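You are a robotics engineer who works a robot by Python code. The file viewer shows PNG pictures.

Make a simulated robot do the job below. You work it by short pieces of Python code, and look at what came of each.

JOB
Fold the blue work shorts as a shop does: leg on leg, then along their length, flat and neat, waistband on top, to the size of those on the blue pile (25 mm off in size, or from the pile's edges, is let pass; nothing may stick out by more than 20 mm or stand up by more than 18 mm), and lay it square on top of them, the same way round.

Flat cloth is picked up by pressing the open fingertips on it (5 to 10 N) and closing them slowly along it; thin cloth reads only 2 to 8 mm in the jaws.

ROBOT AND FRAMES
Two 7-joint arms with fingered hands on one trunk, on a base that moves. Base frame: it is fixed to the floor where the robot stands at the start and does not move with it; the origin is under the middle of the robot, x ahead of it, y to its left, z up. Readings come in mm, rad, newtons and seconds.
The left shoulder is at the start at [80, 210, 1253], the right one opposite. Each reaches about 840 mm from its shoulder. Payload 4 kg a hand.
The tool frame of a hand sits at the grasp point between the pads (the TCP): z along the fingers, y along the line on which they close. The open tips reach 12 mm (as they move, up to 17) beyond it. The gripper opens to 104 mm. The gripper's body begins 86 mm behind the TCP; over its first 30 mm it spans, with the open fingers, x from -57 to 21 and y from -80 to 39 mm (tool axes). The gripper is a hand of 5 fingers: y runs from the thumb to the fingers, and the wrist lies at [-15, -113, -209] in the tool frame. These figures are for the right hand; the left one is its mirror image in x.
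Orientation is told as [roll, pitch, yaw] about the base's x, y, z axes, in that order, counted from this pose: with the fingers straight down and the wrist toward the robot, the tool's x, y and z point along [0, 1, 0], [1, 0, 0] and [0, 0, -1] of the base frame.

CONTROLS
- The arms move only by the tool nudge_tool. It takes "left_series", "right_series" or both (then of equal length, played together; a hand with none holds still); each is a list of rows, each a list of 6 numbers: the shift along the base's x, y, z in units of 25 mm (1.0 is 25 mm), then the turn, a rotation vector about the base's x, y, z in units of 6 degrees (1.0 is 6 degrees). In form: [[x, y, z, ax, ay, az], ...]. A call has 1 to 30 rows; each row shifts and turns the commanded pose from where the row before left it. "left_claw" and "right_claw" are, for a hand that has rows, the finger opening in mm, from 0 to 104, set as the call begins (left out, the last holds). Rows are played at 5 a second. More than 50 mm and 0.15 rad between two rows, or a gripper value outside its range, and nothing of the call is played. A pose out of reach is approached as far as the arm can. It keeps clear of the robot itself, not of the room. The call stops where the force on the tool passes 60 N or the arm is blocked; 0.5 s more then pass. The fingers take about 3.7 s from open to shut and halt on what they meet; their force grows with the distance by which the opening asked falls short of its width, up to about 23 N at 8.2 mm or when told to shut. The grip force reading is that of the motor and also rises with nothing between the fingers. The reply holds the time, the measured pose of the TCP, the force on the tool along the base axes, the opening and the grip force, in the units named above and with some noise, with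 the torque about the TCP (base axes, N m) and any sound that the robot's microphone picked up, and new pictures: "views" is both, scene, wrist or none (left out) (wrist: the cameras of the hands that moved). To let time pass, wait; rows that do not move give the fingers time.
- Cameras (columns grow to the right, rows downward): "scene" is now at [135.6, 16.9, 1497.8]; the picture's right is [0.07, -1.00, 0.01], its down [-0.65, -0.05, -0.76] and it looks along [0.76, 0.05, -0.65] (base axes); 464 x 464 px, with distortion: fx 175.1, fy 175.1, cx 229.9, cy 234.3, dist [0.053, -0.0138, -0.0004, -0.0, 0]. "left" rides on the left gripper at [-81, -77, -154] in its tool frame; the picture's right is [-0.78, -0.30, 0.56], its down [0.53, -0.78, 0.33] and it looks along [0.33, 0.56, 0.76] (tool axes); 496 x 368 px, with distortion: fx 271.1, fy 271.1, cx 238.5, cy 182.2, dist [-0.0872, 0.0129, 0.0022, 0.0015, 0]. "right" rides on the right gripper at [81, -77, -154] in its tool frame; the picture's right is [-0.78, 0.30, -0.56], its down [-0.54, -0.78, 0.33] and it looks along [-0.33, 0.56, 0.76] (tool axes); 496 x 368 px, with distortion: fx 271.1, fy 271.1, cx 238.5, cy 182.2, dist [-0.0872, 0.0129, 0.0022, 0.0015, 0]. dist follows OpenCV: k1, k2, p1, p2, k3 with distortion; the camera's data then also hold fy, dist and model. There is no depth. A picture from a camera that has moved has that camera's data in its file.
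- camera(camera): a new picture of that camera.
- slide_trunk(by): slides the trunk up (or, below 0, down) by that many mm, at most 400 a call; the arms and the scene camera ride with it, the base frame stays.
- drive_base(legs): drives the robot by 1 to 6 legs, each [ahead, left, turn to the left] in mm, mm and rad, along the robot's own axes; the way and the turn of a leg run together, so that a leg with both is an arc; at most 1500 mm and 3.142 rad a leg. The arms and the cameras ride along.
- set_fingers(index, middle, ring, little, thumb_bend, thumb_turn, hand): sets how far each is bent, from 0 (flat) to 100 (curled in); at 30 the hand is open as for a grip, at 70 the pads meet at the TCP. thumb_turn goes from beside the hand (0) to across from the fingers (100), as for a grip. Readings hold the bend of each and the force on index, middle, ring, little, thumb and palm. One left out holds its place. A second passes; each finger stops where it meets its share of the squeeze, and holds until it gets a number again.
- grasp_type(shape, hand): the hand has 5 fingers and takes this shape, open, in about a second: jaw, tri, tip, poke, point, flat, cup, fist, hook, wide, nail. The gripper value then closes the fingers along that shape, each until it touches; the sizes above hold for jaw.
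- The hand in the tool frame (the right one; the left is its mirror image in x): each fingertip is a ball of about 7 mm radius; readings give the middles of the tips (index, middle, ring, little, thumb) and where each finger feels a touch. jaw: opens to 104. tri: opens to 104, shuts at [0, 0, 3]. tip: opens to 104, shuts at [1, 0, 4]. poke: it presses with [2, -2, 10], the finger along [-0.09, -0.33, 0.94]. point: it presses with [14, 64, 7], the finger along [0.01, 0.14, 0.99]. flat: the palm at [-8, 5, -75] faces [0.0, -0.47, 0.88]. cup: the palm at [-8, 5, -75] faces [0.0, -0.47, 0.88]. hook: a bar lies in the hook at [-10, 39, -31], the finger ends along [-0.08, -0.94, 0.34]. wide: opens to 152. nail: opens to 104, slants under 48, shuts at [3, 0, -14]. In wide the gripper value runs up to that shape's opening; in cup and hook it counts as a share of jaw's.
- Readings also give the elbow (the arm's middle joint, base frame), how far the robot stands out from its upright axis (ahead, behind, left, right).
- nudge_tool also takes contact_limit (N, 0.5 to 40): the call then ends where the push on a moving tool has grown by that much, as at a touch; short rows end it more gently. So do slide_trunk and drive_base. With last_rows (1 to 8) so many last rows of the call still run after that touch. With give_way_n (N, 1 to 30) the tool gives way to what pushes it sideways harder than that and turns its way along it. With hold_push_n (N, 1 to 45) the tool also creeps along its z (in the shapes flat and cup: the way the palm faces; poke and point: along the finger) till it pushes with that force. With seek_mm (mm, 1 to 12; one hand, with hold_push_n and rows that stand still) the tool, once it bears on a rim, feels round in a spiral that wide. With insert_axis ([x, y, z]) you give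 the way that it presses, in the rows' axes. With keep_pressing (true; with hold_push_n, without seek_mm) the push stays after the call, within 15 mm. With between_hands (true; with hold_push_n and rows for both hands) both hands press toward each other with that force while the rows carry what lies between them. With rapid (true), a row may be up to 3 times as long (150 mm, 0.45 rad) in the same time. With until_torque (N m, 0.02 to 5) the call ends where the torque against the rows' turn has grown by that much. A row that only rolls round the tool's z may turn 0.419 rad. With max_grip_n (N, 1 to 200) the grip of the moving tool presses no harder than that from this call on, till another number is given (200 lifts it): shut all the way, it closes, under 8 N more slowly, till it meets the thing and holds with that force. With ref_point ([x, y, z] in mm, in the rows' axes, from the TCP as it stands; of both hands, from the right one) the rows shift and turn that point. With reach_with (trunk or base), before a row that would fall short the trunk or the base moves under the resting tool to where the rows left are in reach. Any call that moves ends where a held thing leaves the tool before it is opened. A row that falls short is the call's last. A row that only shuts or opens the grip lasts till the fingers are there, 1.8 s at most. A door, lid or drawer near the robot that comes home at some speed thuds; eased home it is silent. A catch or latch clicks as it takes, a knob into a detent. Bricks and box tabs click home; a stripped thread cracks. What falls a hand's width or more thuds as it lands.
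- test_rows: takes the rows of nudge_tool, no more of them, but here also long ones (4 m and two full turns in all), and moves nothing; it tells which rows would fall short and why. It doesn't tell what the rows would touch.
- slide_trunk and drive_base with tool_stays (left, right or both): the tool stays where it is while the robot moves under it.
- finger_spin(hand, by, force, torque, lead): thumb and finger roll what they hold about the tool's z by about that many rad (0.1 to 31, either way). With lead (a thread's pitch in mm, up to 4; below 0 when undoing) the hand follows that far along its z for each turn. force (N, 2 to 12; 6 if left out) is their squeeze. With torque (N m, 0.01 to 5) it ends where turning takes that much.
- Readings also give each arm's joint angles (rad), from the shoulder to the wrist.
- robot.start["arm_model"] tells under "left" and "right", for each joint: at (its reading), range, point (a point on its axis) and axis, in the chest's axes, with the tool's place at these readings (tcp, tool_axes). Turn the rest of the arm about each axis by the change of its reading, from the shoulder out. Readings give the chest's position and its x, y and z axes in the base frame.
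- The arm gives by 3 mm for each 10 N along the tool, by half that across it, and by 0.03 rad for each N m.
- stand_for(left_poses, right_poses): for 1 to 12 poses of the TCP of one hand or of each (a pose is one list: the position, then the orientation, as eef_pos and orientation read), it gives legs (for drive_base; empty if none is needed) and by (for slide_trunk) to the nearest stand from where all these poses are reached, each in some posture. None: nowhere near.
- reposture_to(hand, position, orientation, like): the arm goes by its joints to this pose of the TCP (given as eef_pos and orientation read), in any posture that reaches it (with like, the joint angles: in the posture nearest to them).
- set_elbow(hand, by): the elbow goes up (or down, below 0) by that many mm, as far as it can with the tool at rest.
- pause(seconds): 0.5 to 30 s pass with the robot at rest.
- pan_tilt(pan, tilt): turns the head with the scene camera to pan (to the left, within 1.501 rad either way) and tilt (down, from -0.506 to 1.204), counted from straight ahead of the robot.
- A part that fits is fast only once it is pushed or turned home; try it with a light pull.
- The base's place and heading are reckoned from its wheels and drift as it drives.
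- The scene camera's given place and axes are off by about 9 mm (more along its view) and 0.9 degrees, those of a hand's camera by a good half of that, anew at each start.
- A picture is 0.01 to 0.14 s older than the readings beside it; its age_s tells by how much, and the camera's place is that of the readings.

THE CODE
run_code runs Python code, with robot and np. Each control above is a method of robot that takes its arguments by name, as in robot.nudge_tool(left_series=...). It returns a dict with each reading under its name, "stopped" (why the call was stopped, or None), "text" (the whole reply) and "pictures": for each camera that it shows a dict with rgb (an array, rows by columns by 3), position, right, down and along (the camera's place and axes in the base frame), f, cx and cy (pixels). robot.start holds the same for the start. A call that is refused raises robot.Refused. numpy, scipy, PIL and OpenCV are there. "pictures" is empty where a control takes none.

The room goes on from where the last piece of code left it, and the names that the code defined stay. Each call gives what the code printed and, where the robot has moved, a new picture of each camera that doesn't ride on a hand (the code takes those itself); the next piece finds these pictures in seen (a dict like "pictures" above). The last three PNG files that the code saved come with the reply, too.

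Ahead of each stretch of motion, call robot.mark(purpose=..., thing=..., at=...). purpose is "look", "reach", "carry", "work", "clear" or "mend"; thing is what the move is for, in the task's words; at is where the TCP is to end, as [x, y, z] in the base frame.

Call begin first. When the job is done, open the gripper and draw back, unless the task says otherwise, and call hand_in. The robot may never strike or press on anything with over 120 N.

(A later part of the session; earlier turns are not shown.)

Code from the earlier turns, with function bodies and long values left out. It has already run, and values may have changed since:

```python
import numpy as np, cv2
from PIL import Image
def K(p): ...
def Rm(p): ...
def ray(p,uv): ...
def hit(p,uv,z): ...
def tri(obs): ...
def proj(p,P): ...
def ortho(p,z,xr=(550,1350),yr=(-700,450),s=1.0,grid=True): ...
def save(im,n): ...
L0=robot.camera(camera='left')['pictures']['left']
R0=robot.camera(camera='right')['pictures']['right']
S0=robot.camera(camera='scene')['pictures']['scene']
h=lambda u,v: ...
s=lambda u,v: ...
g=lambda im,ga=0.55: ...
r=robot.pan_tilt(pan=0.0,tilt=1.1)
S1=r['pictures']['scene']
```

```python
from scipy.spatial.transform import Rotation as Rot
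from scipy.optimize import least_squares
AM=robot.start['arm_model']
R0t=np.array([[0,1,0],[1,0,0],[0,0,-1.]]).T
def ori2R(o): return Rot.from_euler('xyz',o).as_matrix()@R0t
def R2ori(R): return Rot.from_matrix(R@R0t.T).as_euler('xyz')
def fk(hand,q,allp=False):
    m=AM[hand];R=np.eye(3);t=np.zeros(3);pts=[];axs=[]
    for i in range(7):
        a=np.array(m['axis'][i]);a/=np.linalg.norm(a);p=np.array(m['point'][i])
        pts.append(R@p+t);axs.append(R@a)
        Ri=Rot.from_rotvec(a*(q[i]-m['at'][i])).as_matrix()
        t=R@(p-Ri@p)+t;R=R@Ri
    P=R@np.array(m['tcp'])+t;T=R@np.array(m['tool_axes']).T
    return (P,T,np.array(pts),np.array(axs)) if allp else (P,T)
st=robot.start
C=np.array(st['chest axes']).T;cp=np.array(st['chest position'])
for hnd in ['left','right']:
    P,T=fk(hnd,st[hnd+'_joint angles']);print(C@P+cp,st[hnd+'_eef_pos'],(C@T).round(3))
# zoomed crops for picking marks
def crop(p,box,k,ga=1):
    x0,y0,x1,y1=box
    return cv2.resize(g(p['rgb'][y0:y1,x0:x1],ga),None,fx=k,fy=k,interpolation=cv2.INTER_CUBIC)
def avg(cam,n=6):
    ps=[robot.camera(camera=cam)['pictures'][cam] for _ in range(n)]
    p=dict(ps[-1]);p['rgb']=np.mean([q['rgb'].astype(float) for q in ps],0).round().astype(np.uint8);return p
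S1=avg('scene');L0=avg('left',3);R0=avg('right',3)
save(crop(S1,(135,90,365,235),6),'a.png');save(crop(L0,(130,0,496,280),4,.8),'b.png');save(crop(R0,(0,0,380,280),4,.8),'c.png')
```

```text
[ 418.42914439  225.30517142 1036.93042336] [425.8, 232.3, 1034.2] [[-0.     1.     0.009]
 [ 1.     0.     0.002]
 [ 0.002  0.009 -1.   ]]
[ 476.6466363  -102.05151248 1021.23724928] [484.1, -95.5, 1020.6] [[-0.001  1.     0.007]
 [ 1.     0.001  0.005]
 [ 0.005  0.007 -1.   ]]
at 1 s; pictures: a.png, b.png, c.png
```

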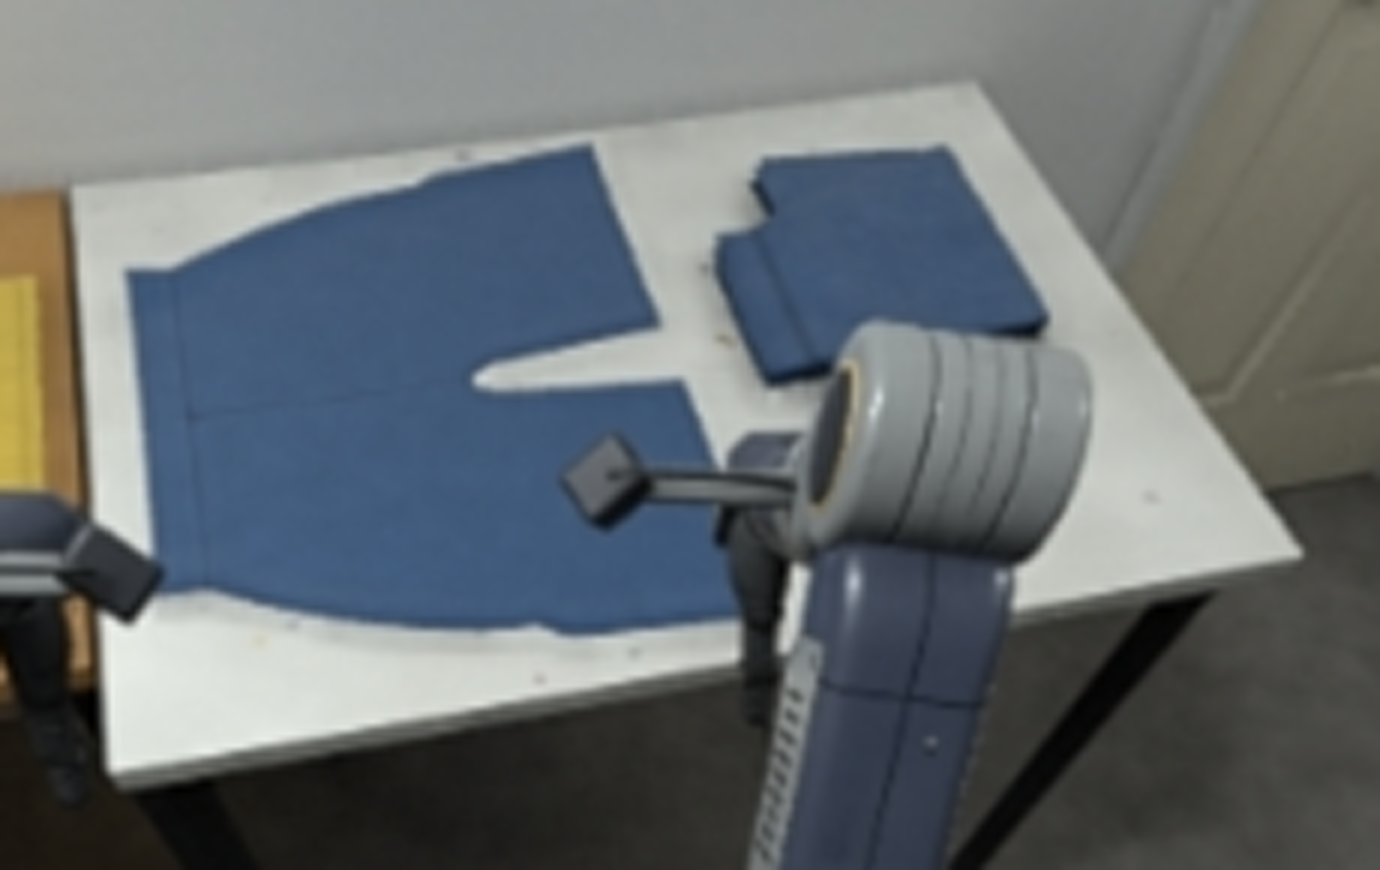

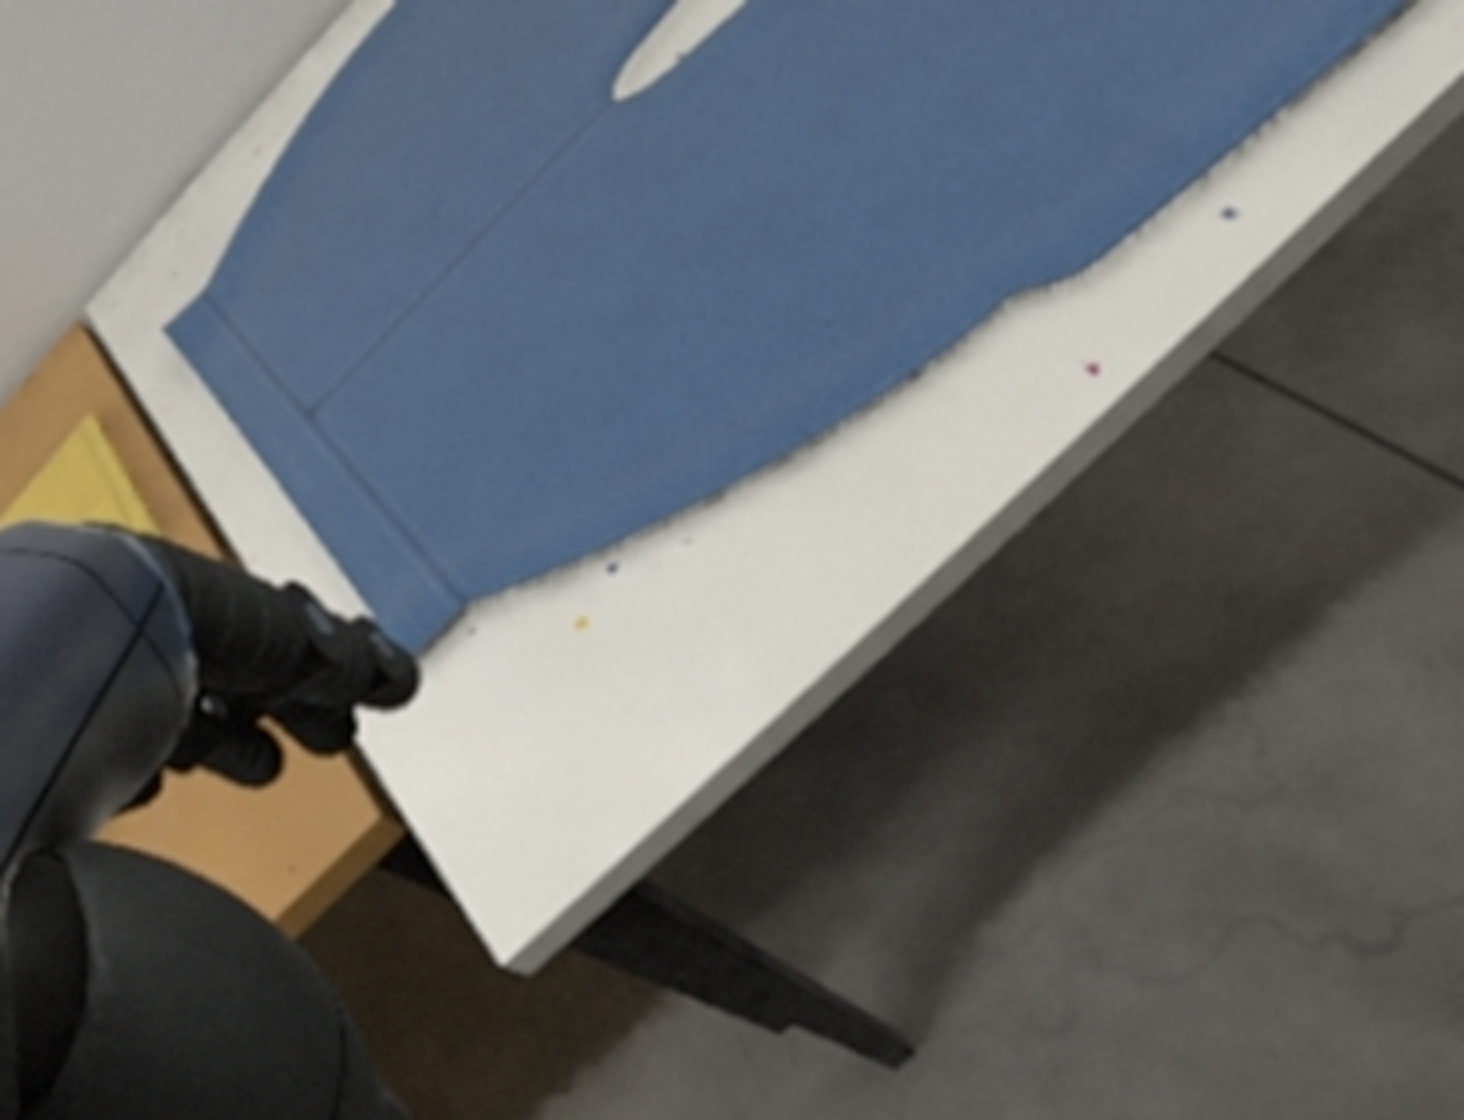

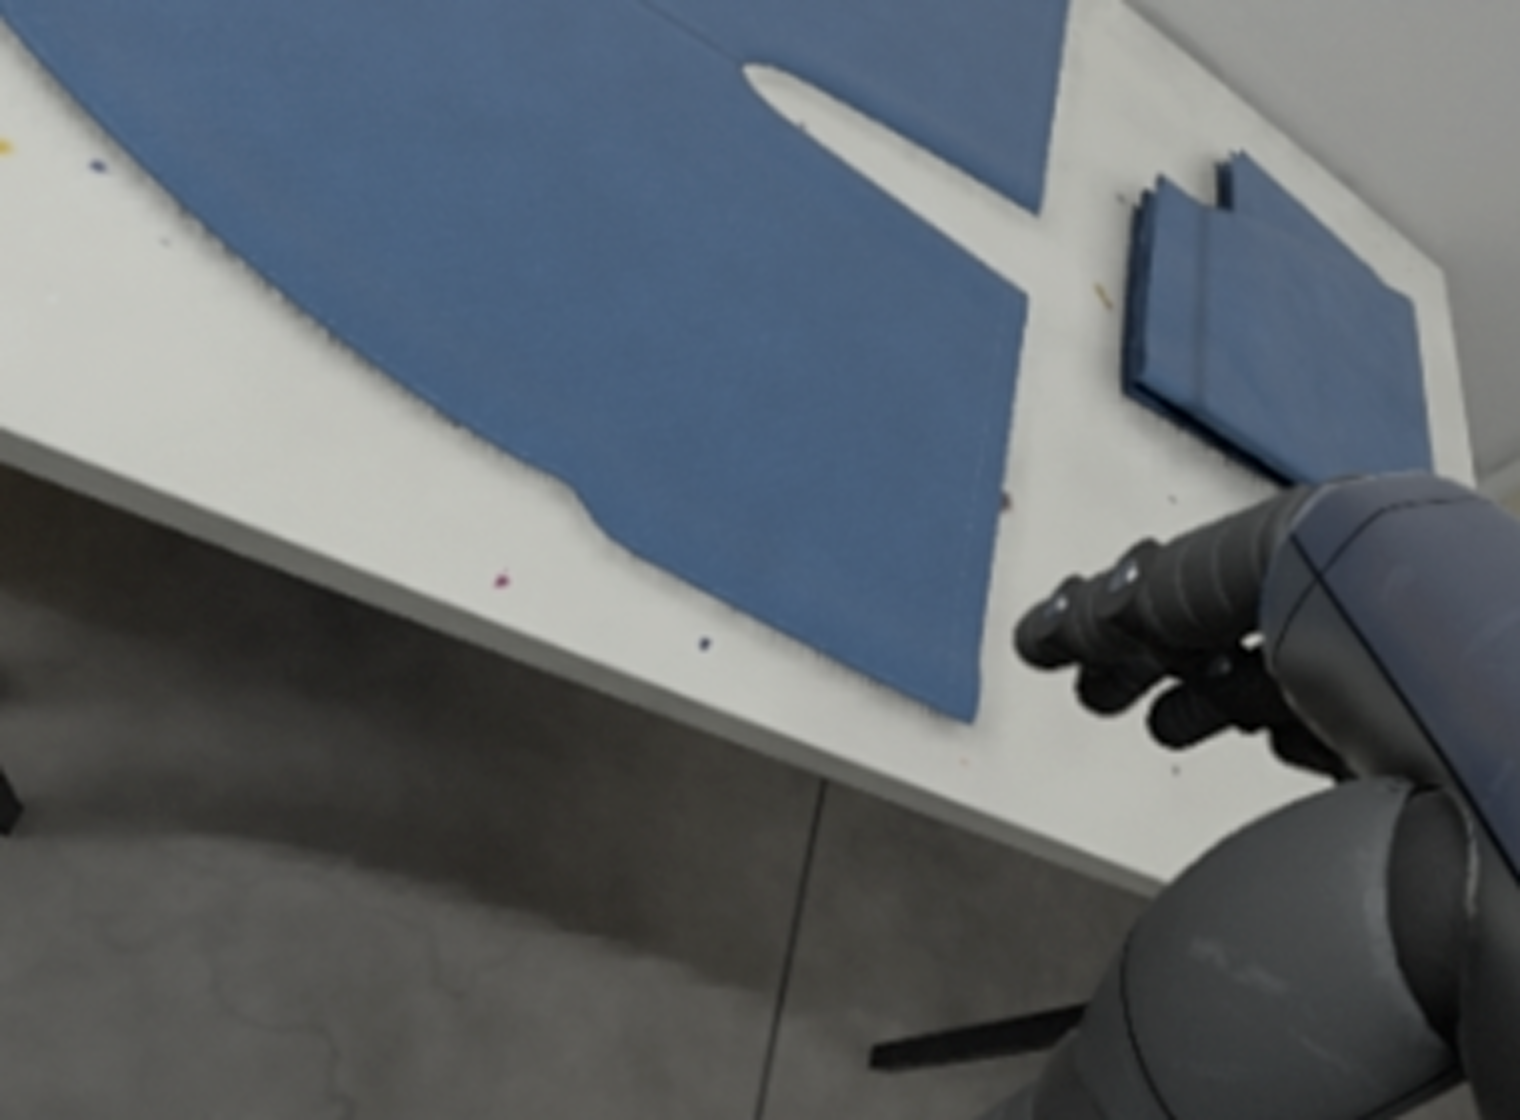

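```python
def un(box,k): return lambda u,v:(box[0]+(u+.5)/k-.5,box[1]+(v+.5)/k-.5)
a=un((135,90),6);b=un((130,0),4);c=un((0,0),4)
OBS=[] # (cam, picture, name, uv)
def add(cam,p,f,d):
    for n,uv in d.items(): OBS.append((cam,p,n,f(*uv)))
add('scene',S1,a,dict(pink=(540,679),blue=(635,653),yel=(260,640),b2=(295,625),crotch=(471,380),wfar=(125,270),hin_far=(661,326),hin_near=(683,379),hout_far=(593,144),TFL=(111,776),TBL=(71,187),TBR=(975,81),TFR=(1303,553),seam=(190,416),gold=(724,339),grey=(1150,497)))
add('scene',S0,s,dict(pink=(567,622),blue=(661,601),yel=(295,570),b2=(328,557),crotch=(517,340),wfar=(233,242),wnear=(205,518),hin_far=(689,299),hin_near=(710,344),hout_far=(629,159),TFL=(122,709),TBL=(199,181),TBR=(953,125),TFR=(1340,542),grey=(1170,474)))
add('left',L0,b,dict(pink=(1092,369),blue=(1229,213),yel=(581,624),b2=(612,568),crotch=(614,100),wfar=(162,329),TFL=(503,966),TBL=(85,311),seam=(311,413),sp=(683,56),sp2=(688,540)))
add('right',R0,c,dict(pink=(502,580),blue=(704,643),yel=(2,148),b2=(97,166),crotch=(742,67),hin_far=(1039,216),hin_near=(1029,295),hout_near=(974,725),TBR=(1443,270),gold=(1103,297),sp=(802,126),sp2=(166,242)))
CAL={k:np.zeros(6) for k in ['scene','left','right']}
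def cor(p,x):
    q=dict(p);R=Rm(p);R2=Rot.from_rotvec(x[:3]).as_matrix()@R
    q['right'],q['down'],q['along']=R2;q['position']=np.array(p['position'])+R.T@x[3:];return q
cloth={'crotch','wfar','wnear','hin_far','hin_near','hout_far','hout_near','seam'}
def BA(OBS,zprior=None):
    names=sorted({o[2] for o in OBS});P0={}
    for cam,p,n,uv in OBS: P0.setdefault(n,hit(p,uv,795)[:2])
    x0=np.r_[np.zeros(18),795,np.concatenate([P0[n] for n in names])]
    cams=['scene','left','right']
    def res(x):
        r=[]
        for cam,p,n,uv in OBS:
            i=cams.index(cam);j=names.index(n)
            P=np.r_[x[19+2*j:21+2*j],x[18]+(2 if n in cloth else 0)]
            r+=list((proj(cor(p,x[6*i:6*i+6]),P)[0]-uv)/0.5)
        for i,sg in enumerate([1,.6,.6]):
            r+=list(x[6*i:6*i+3]/(0.010*sg))+list(x[6*i+3:6*i+6]/(6*sg))
        if zprior: r.append((x[18]-zprior)/1.0)
        return np.array(r)
    o=least_squares(res,x0,x_scale='jac',loss='soft_l1')
    x=o.x;cov=np.linalg.inv(o.jac.T@o.jac)
    print('cost',o.cost,'z',x[18],'+-',np.sqrt(cov[18,18]))
    for i,cm in enumerate(cams): CAL[cm]=x[6*i:6*i+6];print(cm,np.degrees(x[6*i:6*i+3]).round(2),x[6*i+3:6*i+6].round(1))
    return x[18],{n:x[19+2*j:21+2*j] for j,n in enumerate(names)},res(x)
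ZT,LM,rs=BA(OBS)
d1=LM['TFR']-LM['TFL'];d2=LM['TBR']-LM['TBL'];d3=LM['TBL']-LM['TFL'];d4=LM['TBR']-LM['TFR']
print([np.degrees(np.arctan2(d[0],-d[1])) for d in (d1,d2)],[np.degrees(np.arctan2(d[1],d[0])) for d in (d3,d4)],[np.linalg.norm(d) for d in (d1,d2,d3,d4)])
TH=np.arctan2(d1[0],-d1[1]);U=np.array([np.cos(TH),np.sin(TH)]);V=np.array([-np.sin(TH),np.cos(TH)])
for n in LM: print(n,LM[n].round(),round(LM[n]@U),round(LM[n]@V))
```

```text
cost 10.448065448273772 z 806.8319600157388 +- 5.561168201831014
scene [-0.28 -0.86 -0.24] [ 0.6  2.7 -2.4]
left [-0.33  0.22  0.41] [-1.3 -2.5  0.7]
right [ 0.46  0.99 -0.01] [-1.5  2.4 -0.4]
[np.float64(12.819476545103786), np.float64(12.758275879110313)] [np.float64(12.99558124343098), np.float64(12.392723461568423)] [np.float64(958.5432651558945), np.float64(965.8706611370799), np.float64(697.0693462150562), np.float64(696.0536631978317)]
TBL [1196.  483.] 1273 205
TBR [1409. -459.] 1272 -761
TFL [517. 326.] 576 203
TFR [ 729. -609.] 576 -755
b2 [655. 210.] 685 60
blue [629. -58.] 601 -196
crotch [931.  79.] 925 -130
gold [ 991. -156.] 932 -372
grey [ 794. -502.] 663 -665
hin_far [1008.  -97.] 961 -318
hin_near [ 939. -113.] 890 -319
hout_far [1288.  -37.] 1247 -321
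hout_near [ 669. -176.] 613 -321
pink [604.  16.] 593 -118
seam [881. 321.] 931 117
sp [926.  37.] 911 -169
sp2 [644. 176.] 667 29
wfar [1077.  409.] 1141 160
wnear [685. 320.] 739 160
yel [639. 234.] 675 86
at 1 s; pictures: none, as the robot has not moved
```

```python
FR={'o':np.zeros(2),'th':TH}   # table frame in base frame
def W(u,v,z):
    c_,s_=np.cos(FR['th']),np.sin(FR['th']);return np.array([FR['o'][0]+c_*u-s_*v,FR['o'][1]+s_*u+c_*v,z+0*u]).T
def UV(P):
    c_,s_=np.cos(FR['th']),np.sin(FR['th']);d=np.array(P[:2])-FR['o'];return np.array([c_*d[0]+s_*d[1],-s_*d[0]+c_*d[1],P[2]])
def top(cam,p,z,ur=(550,1320),vr=(-790,240),s=1.3,grid=True,ga=0.8,cal=True):
    if cal: p=cor(p,CAL[cam])
    us=np.arange(ur[1],ur[0],-1/s);vs=np.arange(vr[1],vr[0],-1/s)
    X,Y=np.meshgrid(us,vs,indexing='ij')
    uv=proj(p,W(X.ravel(),Y.ravel(),z)).astype(np.float32)
    im=g(cv2.remap(np.ascontiguousarray(p['rgb']),uv[:,0].reshape(X.shape),uv[:,1].reshape(X.shape),cv2.INTER_CUBIC),ga)
    if grid:
        ov=im.copy()
        for x in range(int(np.ceil(ur[0]/50)*50),ur[1],50):
            r=int(round((ur[1]-x)*s));cv2.line(ov,(0,r),(ov.shape[1],r),(255,255,0) if x%100==0 else (255,160,160),1)
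        for y in range(int(np.ceil(vr[0]/50)*50),vr[1],50):
            c=int(round((vr[1]-y)*s));cv2.line(ov,(c,0),(c,ov.shape[0]),(255,255,0) if y%100==0 else (255,160,160),1)
        im=cv2.addWeighted(im,0.75,ov,0.25,0)
        for x in range(int(np.ceil(ur[0]/100)*100),ur[1],100):
            cv2.putText(im,str(x),(2,int((ur[1]-x)*s)-2),0,0.5,(255,0,0),1)
        for y in range(int(np.ceil(vr[0]/100)*100),vr[1],100):
            cv2.putText(im,str(y),(int((vr[1]-y)*s)+2,14),0,0.5,(255,0,0),1)
    return im
save(top('scene',S1,ZT+2),'a.png')
sS1=cor(S1,CAL['scene']);sS0=cor(S0,CAL['scene']);sR=cor(R0,CAL['right'])
for n,o in dict(wfar=[(sS1,a(719,236)),(sR,c(1161,176))],hfar=[(sS1,a(764,158)),(sR,c(1241,151))],ffar=[(sS1,a(947,147)),(sR,c(1411,298))],wnear=[(sS1,a(773,371)),(sR,c(1139,377))]).items():
    x,e=tri(o);print(n,UV(x).round(),np.round(e,1))
save(top('scene',S0,ZT+28,ur=(800,1300),vr=(-790,-290),s=2),'b.png')
save(top('right',R0,ZT+28,ur=(800,1300),vr=(-790,-290),s=2),'c.png')
```

```text
wfar [1045. -395.  830.] [1.1 1.1]
hfar [1173. -483.  818.] [1.1 1.1]
ffar [1125. -657.  834.] [2.5 2.5]
wnear [ 875. -398.  814.] [0.2 0.2]
at 1 s; pictures: a.png, b.png, c.png
```

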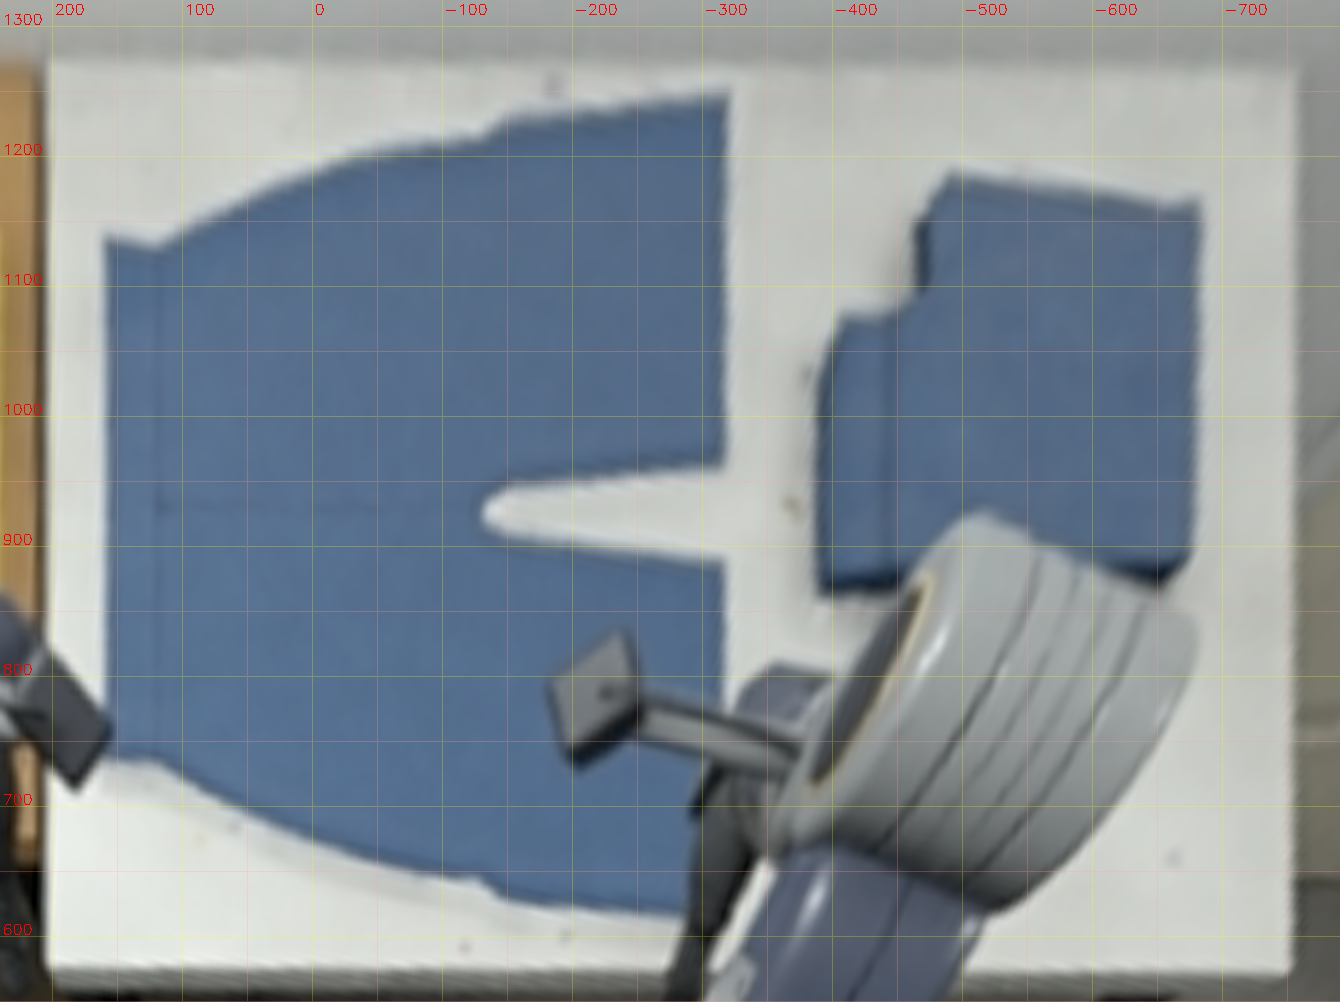

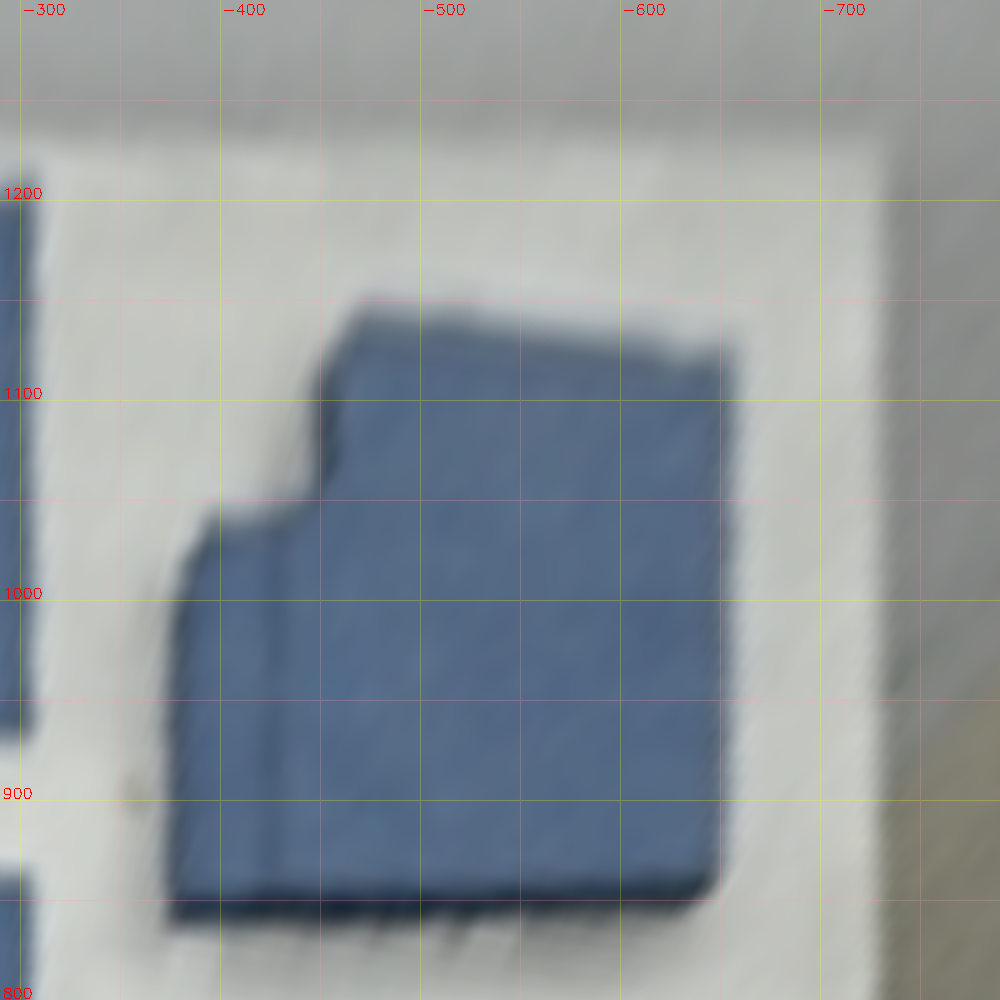

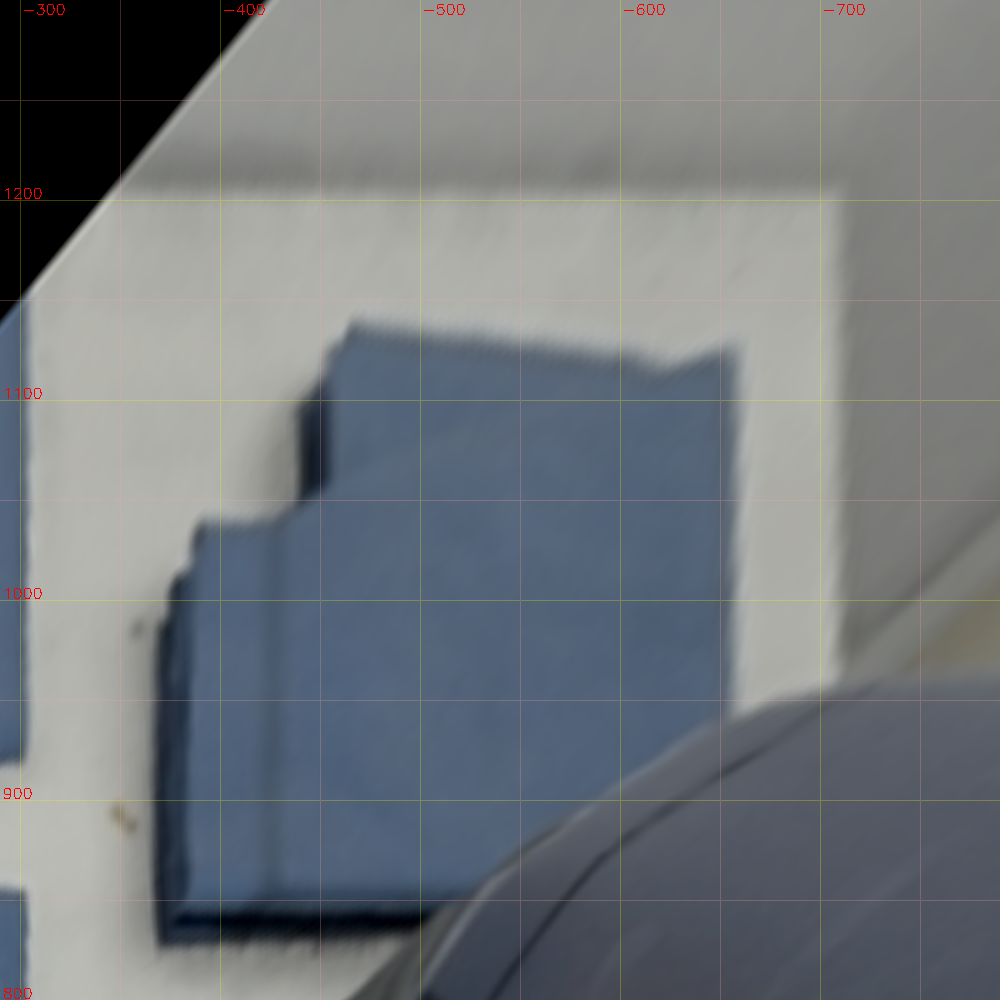

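```python
t3=un((0,0),3);t2=un((0,0),2)
print('switch',[ (UV(x).round(),np.round(e,1)) for x,e in [tri([(sS0,t3(953,459)),(sS1,t3(998,57)),(sR,t2(955,42))])]])
for n,p,uv in [('legL',sS1,t3(573,792)),('legL2',sS1,t3(545,764)),('legL',cor(L0,CAL['left']),b(905,1060)),('legR',sR,c(872,1060)),('door',sS1,t3(1090,509)),('door',sS1,t3(1045,516)),('green',sS1,t3(333,833)),('black',sS1,t3(1122,511)),('black',sS1,t3(1284,706))]:
    print(n,UV(hit(p,uv,0)).round())
LIM={k:np.array(AM[k]['range']) for k in AM}
def ik(hand,P,R,q0=None,tries=1,seed=0):
    rng=np.random.default_rng(seed);best=None;lo,hi=LIM[hand].T
    for t in range(tries):
        q=np.array(AM[hand]['at'] if q0 is None else q0,float)
        if t: q=np.clip(q+rng.normal(0,.7,7),lo+.05,hi-.05)
        for it in range(80):
            p,T,pts,ax=fk(hand,q,True)
            e=np.r_[(P-p)/300,Rot.from_matrix(R@T.T).as_rotvec()]
            if np.linalg.norm(e)<1e-3: break
            J=np.vstack([np.cross(ax,p-pts).T/300,ax.T])
            dq=J.T@np.linalg.solve(J@J.T+0.003*np.eye(6),e)
            qn=q+dq*min(1,.3/np.abs(dq).max());sat=(qn<lo+.04)|(qn>hi-.04)
            if sat.any():
                J[:,sat]=0;dq=J.T@np.linalg.solve(J@J.T+0.003*np.eye(6),e);qn=q+dq*min(1,.3/(np.abs(dq).max()+1e-9))
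            q=np.clip(qn,lo+.04,hi-.04)
        er=np.linalg.norm(e)
        if best is None or er<best[0]: best=(er,q,pts)
        if er<2e-3: break
    return best
def Rt(yaw=0,fwd=0,side=0):
    # tool rotation in table axes: yaw (deg), then fingertips swung toward +u (fwd) and toward +v (side)
    return Rot.from_euler('y',-fwd,degrees=True).as_matrix()@Rot.from_euler('x',side,degrees=True).as_matrix()@Rot.from_euler('z',yaw,degrees=True).as_matrix()@R0t
def chk(hand,stand,P,R,q0=None,tries=3):
    u0,v0,hd,dz=stand;Z=Rot.from_euler('z',-hd,degrees=True).as_matrix()
    Pc=Z@(np.array(P,float)-[u0,v0,0])-[16,12,1255+dz]
    er,q,pts=ik(hand,Pc,Z@R,q0,tries)
    w=pts[5]-pts[1]
    return round(er,3),round(np.linalg.norm(w)),q.round(2),(Z.T@(pts[3]+[16,12,1255+dz])+[u0,v0,0]).round()
print(Rt(0,20,0)[:,2],Rt(0,0,20)[:,2])
for st_ in [(200,-130,0,0),(280,-130,0,0)]:
    print(st_,chk('left',st_,(765,125,820),Rt()),chk('right',st_,(647,-280,820),Rt()),chk('right',st_,(540,-280,900),Rt()),sep='\n  ')
for st_ in [(440,-130,0,-100)]:
    print(st_,chk('left',st_,(1110,125,825),Rt()),chk('right',st_,(1215,-280,825),Rt(0,15)),chk('right',st_,(1110,-280,825),Rt(0,0)),sep='\n  ')
print('pick2')
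for st_ in [(430,-130,15,-100),(430,-130,0,-100)]:
  for d in [0,100]:
    print(st_,d,chk('left',st_,(965-d,-117,820),Rt(-90)),chk('right',st_,(1180-d,-117,820),Rt(90,20)),sep='\n  ')
  for d in [0,100]:
    print(st_,d,chk('left',st_,(1180-d,-117,820),Rt(-90,20)),chk('right',st_,(965-d,-117,820),Rt(90,0)),sep='\n  ')
```

```text
switch [(array([1178., -752., 1172.]), array([20.6, 12.7, 33.2]))]
legL [623. 180.   0.]
legL2 [726. 248.   0.]
legL [614. 176.   0.]
legR [ 620. -724.    0.]
door [ 1289. -1881.     0.]
door [ 1296. -1700.     0.]
green [659. 816.   0.]
black [ 1252. -1989.     0.]
black [  409. -1982.     0.]
[ 0.34202014  0.         -0.93969262] [ 0.          0.34202014 -0.93969262]
(200, -130, 0, 0)
  (np.float64(0.0), 432, array([ 1.  ,  0.69, -1.43,  1.4 ,  0.43, -0.94,  0.44]), array([ 374.,  255., 1024.]))
  (np.float64(0.0), 335, array([-1.2 , -0.14,  0.94,  1.83, -0.08, -1.13,  0.31]), array([ 254., -379.,  956.]))
  (np.float64(0.0), 204, array([-1.25, -0.54,  0.69,  2.32, -0.08, -1.39,  0.71]), array([ 224., -488., 1000.]))
(280, -130, 0, 0)
  (np.float64(0.001), 367, array([ 1.43,  0.54, -1.71,  1.69,  0.32, -1.  ,  0.38]), array([ 370.,  243., 1000.]))
  (np.float64(0.0), 281, array([-1.22, -0.52,  0.63,  2.04, -0.13, -1.11,  0.76]), array([ 302., -484.,  998.]))
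  (np.float64(0.0), 160, array([-1.21, -0.84,  0.27,  2.47, -0.36, -1.34,  1.09]), array([ 281., -554., 1063.]))
(440, -130, 0, -100)
  (np.float64(0.0), 488, array([ 0.64,  1.03, -1.16,  1.11,  0.69, -1.05,  0.38]), array([720., 251., 996.]))
  (np.float64(0.0), 548, array([-0.32,  1.  ,  0.73,  0.71, -0.44, -0.68, -0.21]), array([ 755., -245.,  979.]))
  (np.float64(0.0), 486, array([-0.48,  0.87,  0.77,  1.13, -0.44, -1.17, -0.23]), array([ 717., -221.,  950.]))
pick2
(430, -130, 15, -100)
  0
  (np.float64(0.0), 546, array([-0.11,  1.19, -1.22,  0.73,  1.66, -1.21, -1.18]), array([ 729.,  161., 1038.]))
  (np.float64(0.0), 575, array([ 0.  ,  1.14,  0.56,  0.46,  0.16, -1.26, -1.79]), array([ 822., -227., 1013.]))
(430, -130, 15, -100)
  100
  (np.float64(0.001), 451, array([ 0.17,  1.06, -1.37,  1.31,  1.5 , -1.15, -0.85]), array([ 687.,  226., 1007.]))
  (np.float64(0.0), 480, array([-0.24,  0.78,  0.62,  1.16,  0.23, -1.54, -1.69]), array([ 738., -199.,  929.]))
(430, -130, 15, -100)
  0
  (np.float64(0.258), 592, array([-0.33,  1.3 , -1.12,  0.22,  1.73, -0.86, -1.69]), array([ 746.,   99., 1067.]))
  (np.float64(0.0), 437, array([-0.36,  0.69,  0.7 ,  1.38,  0.23, -1.91, -1.45]), array([ 706., -190.,  912.]))
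(430, -130, 15, -100)
  100
  (np.float64(0.001), 588, array([-0.31,  1.28, -1.18,  0.29,  1.77, -0.97, -1.63]), array([ 745.,  105., 1064.]))
  (np.float64(0.0), 344, array([-0.44,  0.35,  0.56,  1.79,  0.48, -1.94, -1.2 ]), array([ 628., -241.,  865.]))
(430, -130, 0, -100)
  0
  (np.float64(0.0), 488, array([ 0.37,  1.09, -1.29,  1.12,  1.56, -1.2 , -0.99]), array([ 757.,  197., 1013.]))
  (np.float64(0.085), 597, array([-0.18,  1.3 ,  0.06,  0.09,  0.62, -1.01, -1.76]), array([ 797., -284., 1055.]))
(430, -130, 0, -100)
  100
  (np.float64(0.0), 394, array([ 0.6 ,  0.97, -1.44,  1.58,  1.39, -1.18, -0.73]), array([710., 240., 985.]))
  (np.float64(0.0), 533, array([-0.4 ,  0.94,  0.5 ,  0.83,  0.24, -1.38, -1.67]), array([ 728., -235.,  963.]))
(430, -130, 0, -100)
  0
  (np.float64(0.079), 597, array([-0.12,  1.38, -2.46,  0.09,  0.03,  0.94,  1.31]), array([ 814.,   61., 1115.]))
  (np.float64(0.0), 491, array([-0.52,  0.82,  0.58,  1.1 ,  0.23, -1.77, -1.42]), array([ 694., -221.,  938.]))
(430, -130, 0, -100)
  100
  (np.float64(0.0), 530, array([ 0.25,  1.17, -1.32,  0.85,  1.59, -0.92, -1.31]), array([ 779.,  172., 1036.]))
  (np.float64(0.0), 398, array([-0.75,  0.55,  0.66,  1.56,  0.32, -1.89, -1.29]), array([ 614., -228.,  889.]))
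at 1 s; pictures: none, as the robot has not moved
```

```python
last={'r':robot.start}
def keep(r): last['r']=r;return r
def leg_to(u,v,hd):
    x,y,h_=last['r']['robot x, y, heading'];T=W(u,v,0)[:2]-[x,y];dth=FR['th']+np.radians(hd)-h_
    d=np.array([[np.cos(h_),np.sin(h_)],[-np.sin(h_),np.cos(h_)]])@T
    if abs(dth)>1e-4:
        Vm=np.array([[np.sin(dth),-(1-np.cos(dth))],[1-np.cos(dth),np.sin(dth)]])/dth;d=np.linalg.solve(Vm,d)
    return [float(d[0]),float(d[1]),float(dth)]
def pose(hand,r=None):
    r=r or last['r'];Z=Rot.from_euler('z',-FR['th']).as_matrix()
    return UV(r[hand+'_eef_pos']),Z@ori2R(r[hand+'_orientation'])
def show(r=None):
    r=r or last['r'];print('t',r['time_s'],'stopped',r['stopped'])
    for hnd in ['left','right']:
        P,R=pose(hnd,r);print(hnd,P.round(1),'z',R[:,2].round(2),'y',R[:,1].round(2),'F',r[hnd+'_force'],'gap',r[hnd+'_finger_gap'],r[hnd+'_finger_force'],r[hnd+'_finger forces'],'q',r[hnd+'_joint angles'],'elb',UV(r[hnd+'_elbow']).round())
    x,y,h_=r['robot x, y, heading'];print('base',UV([x,y,0]).round(1),round(np.degrees(h_-FR['th']),1),'chest z',r['chest position'][2])
lg=leg_to(220,-130,0);print(lg)
robot.mark(purpose="reach",thing="blue work shorts",at=[float(x) for x in W(640,-280,860)])
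r=keep(robot.drive_base(legs=[lg]));show()
S2=avg('scene',4);L2=avg('left',2);R2=avg('right',2)
save(top('scene',S2,ZT+2),'a.png');save(top('left',L2,ZT+2),'b.png');save(top('right',R2,ZT+2),'c.png')
```

```text
[233.30814766845705, -105.25361577586447, 0.22674207409424843]
t 3.7 stopped None
left [ 647.1  103.7 1034.1] z [-0.   -0.01 -1.  ] y [ 1.    0.01 -0.  ] F [1.2, 0.6, 0.0] gap 103.7 0.1 [0.0, 0.0, 0.0, 0.1, 0.0, 0.1] q [1.189, 0.892, -1.229, 2.26, 0.698, -1.707, 0.628] elb [ 367.  301. 1060.]
right [ 707.2 -223.8 1020.1] z [-0. -0. -1.] y [ 1.    0.01 -0.  ] F [-1.1, -0.5, 1.0] gap 103.7 0.0 [0.0, 0.0, 0.0, 0.0, 0.0, 0.0] q [-0.937, 0.634, 0.73, 1.99, -0.515, -1.738, -0.115] elb [ 389. -198. 1003.]
base [ 220.6 -129.5    0. ] 0.1 chest z 1254.7
at 4 s; pictures: scene, a.png, b.png, c.png
```

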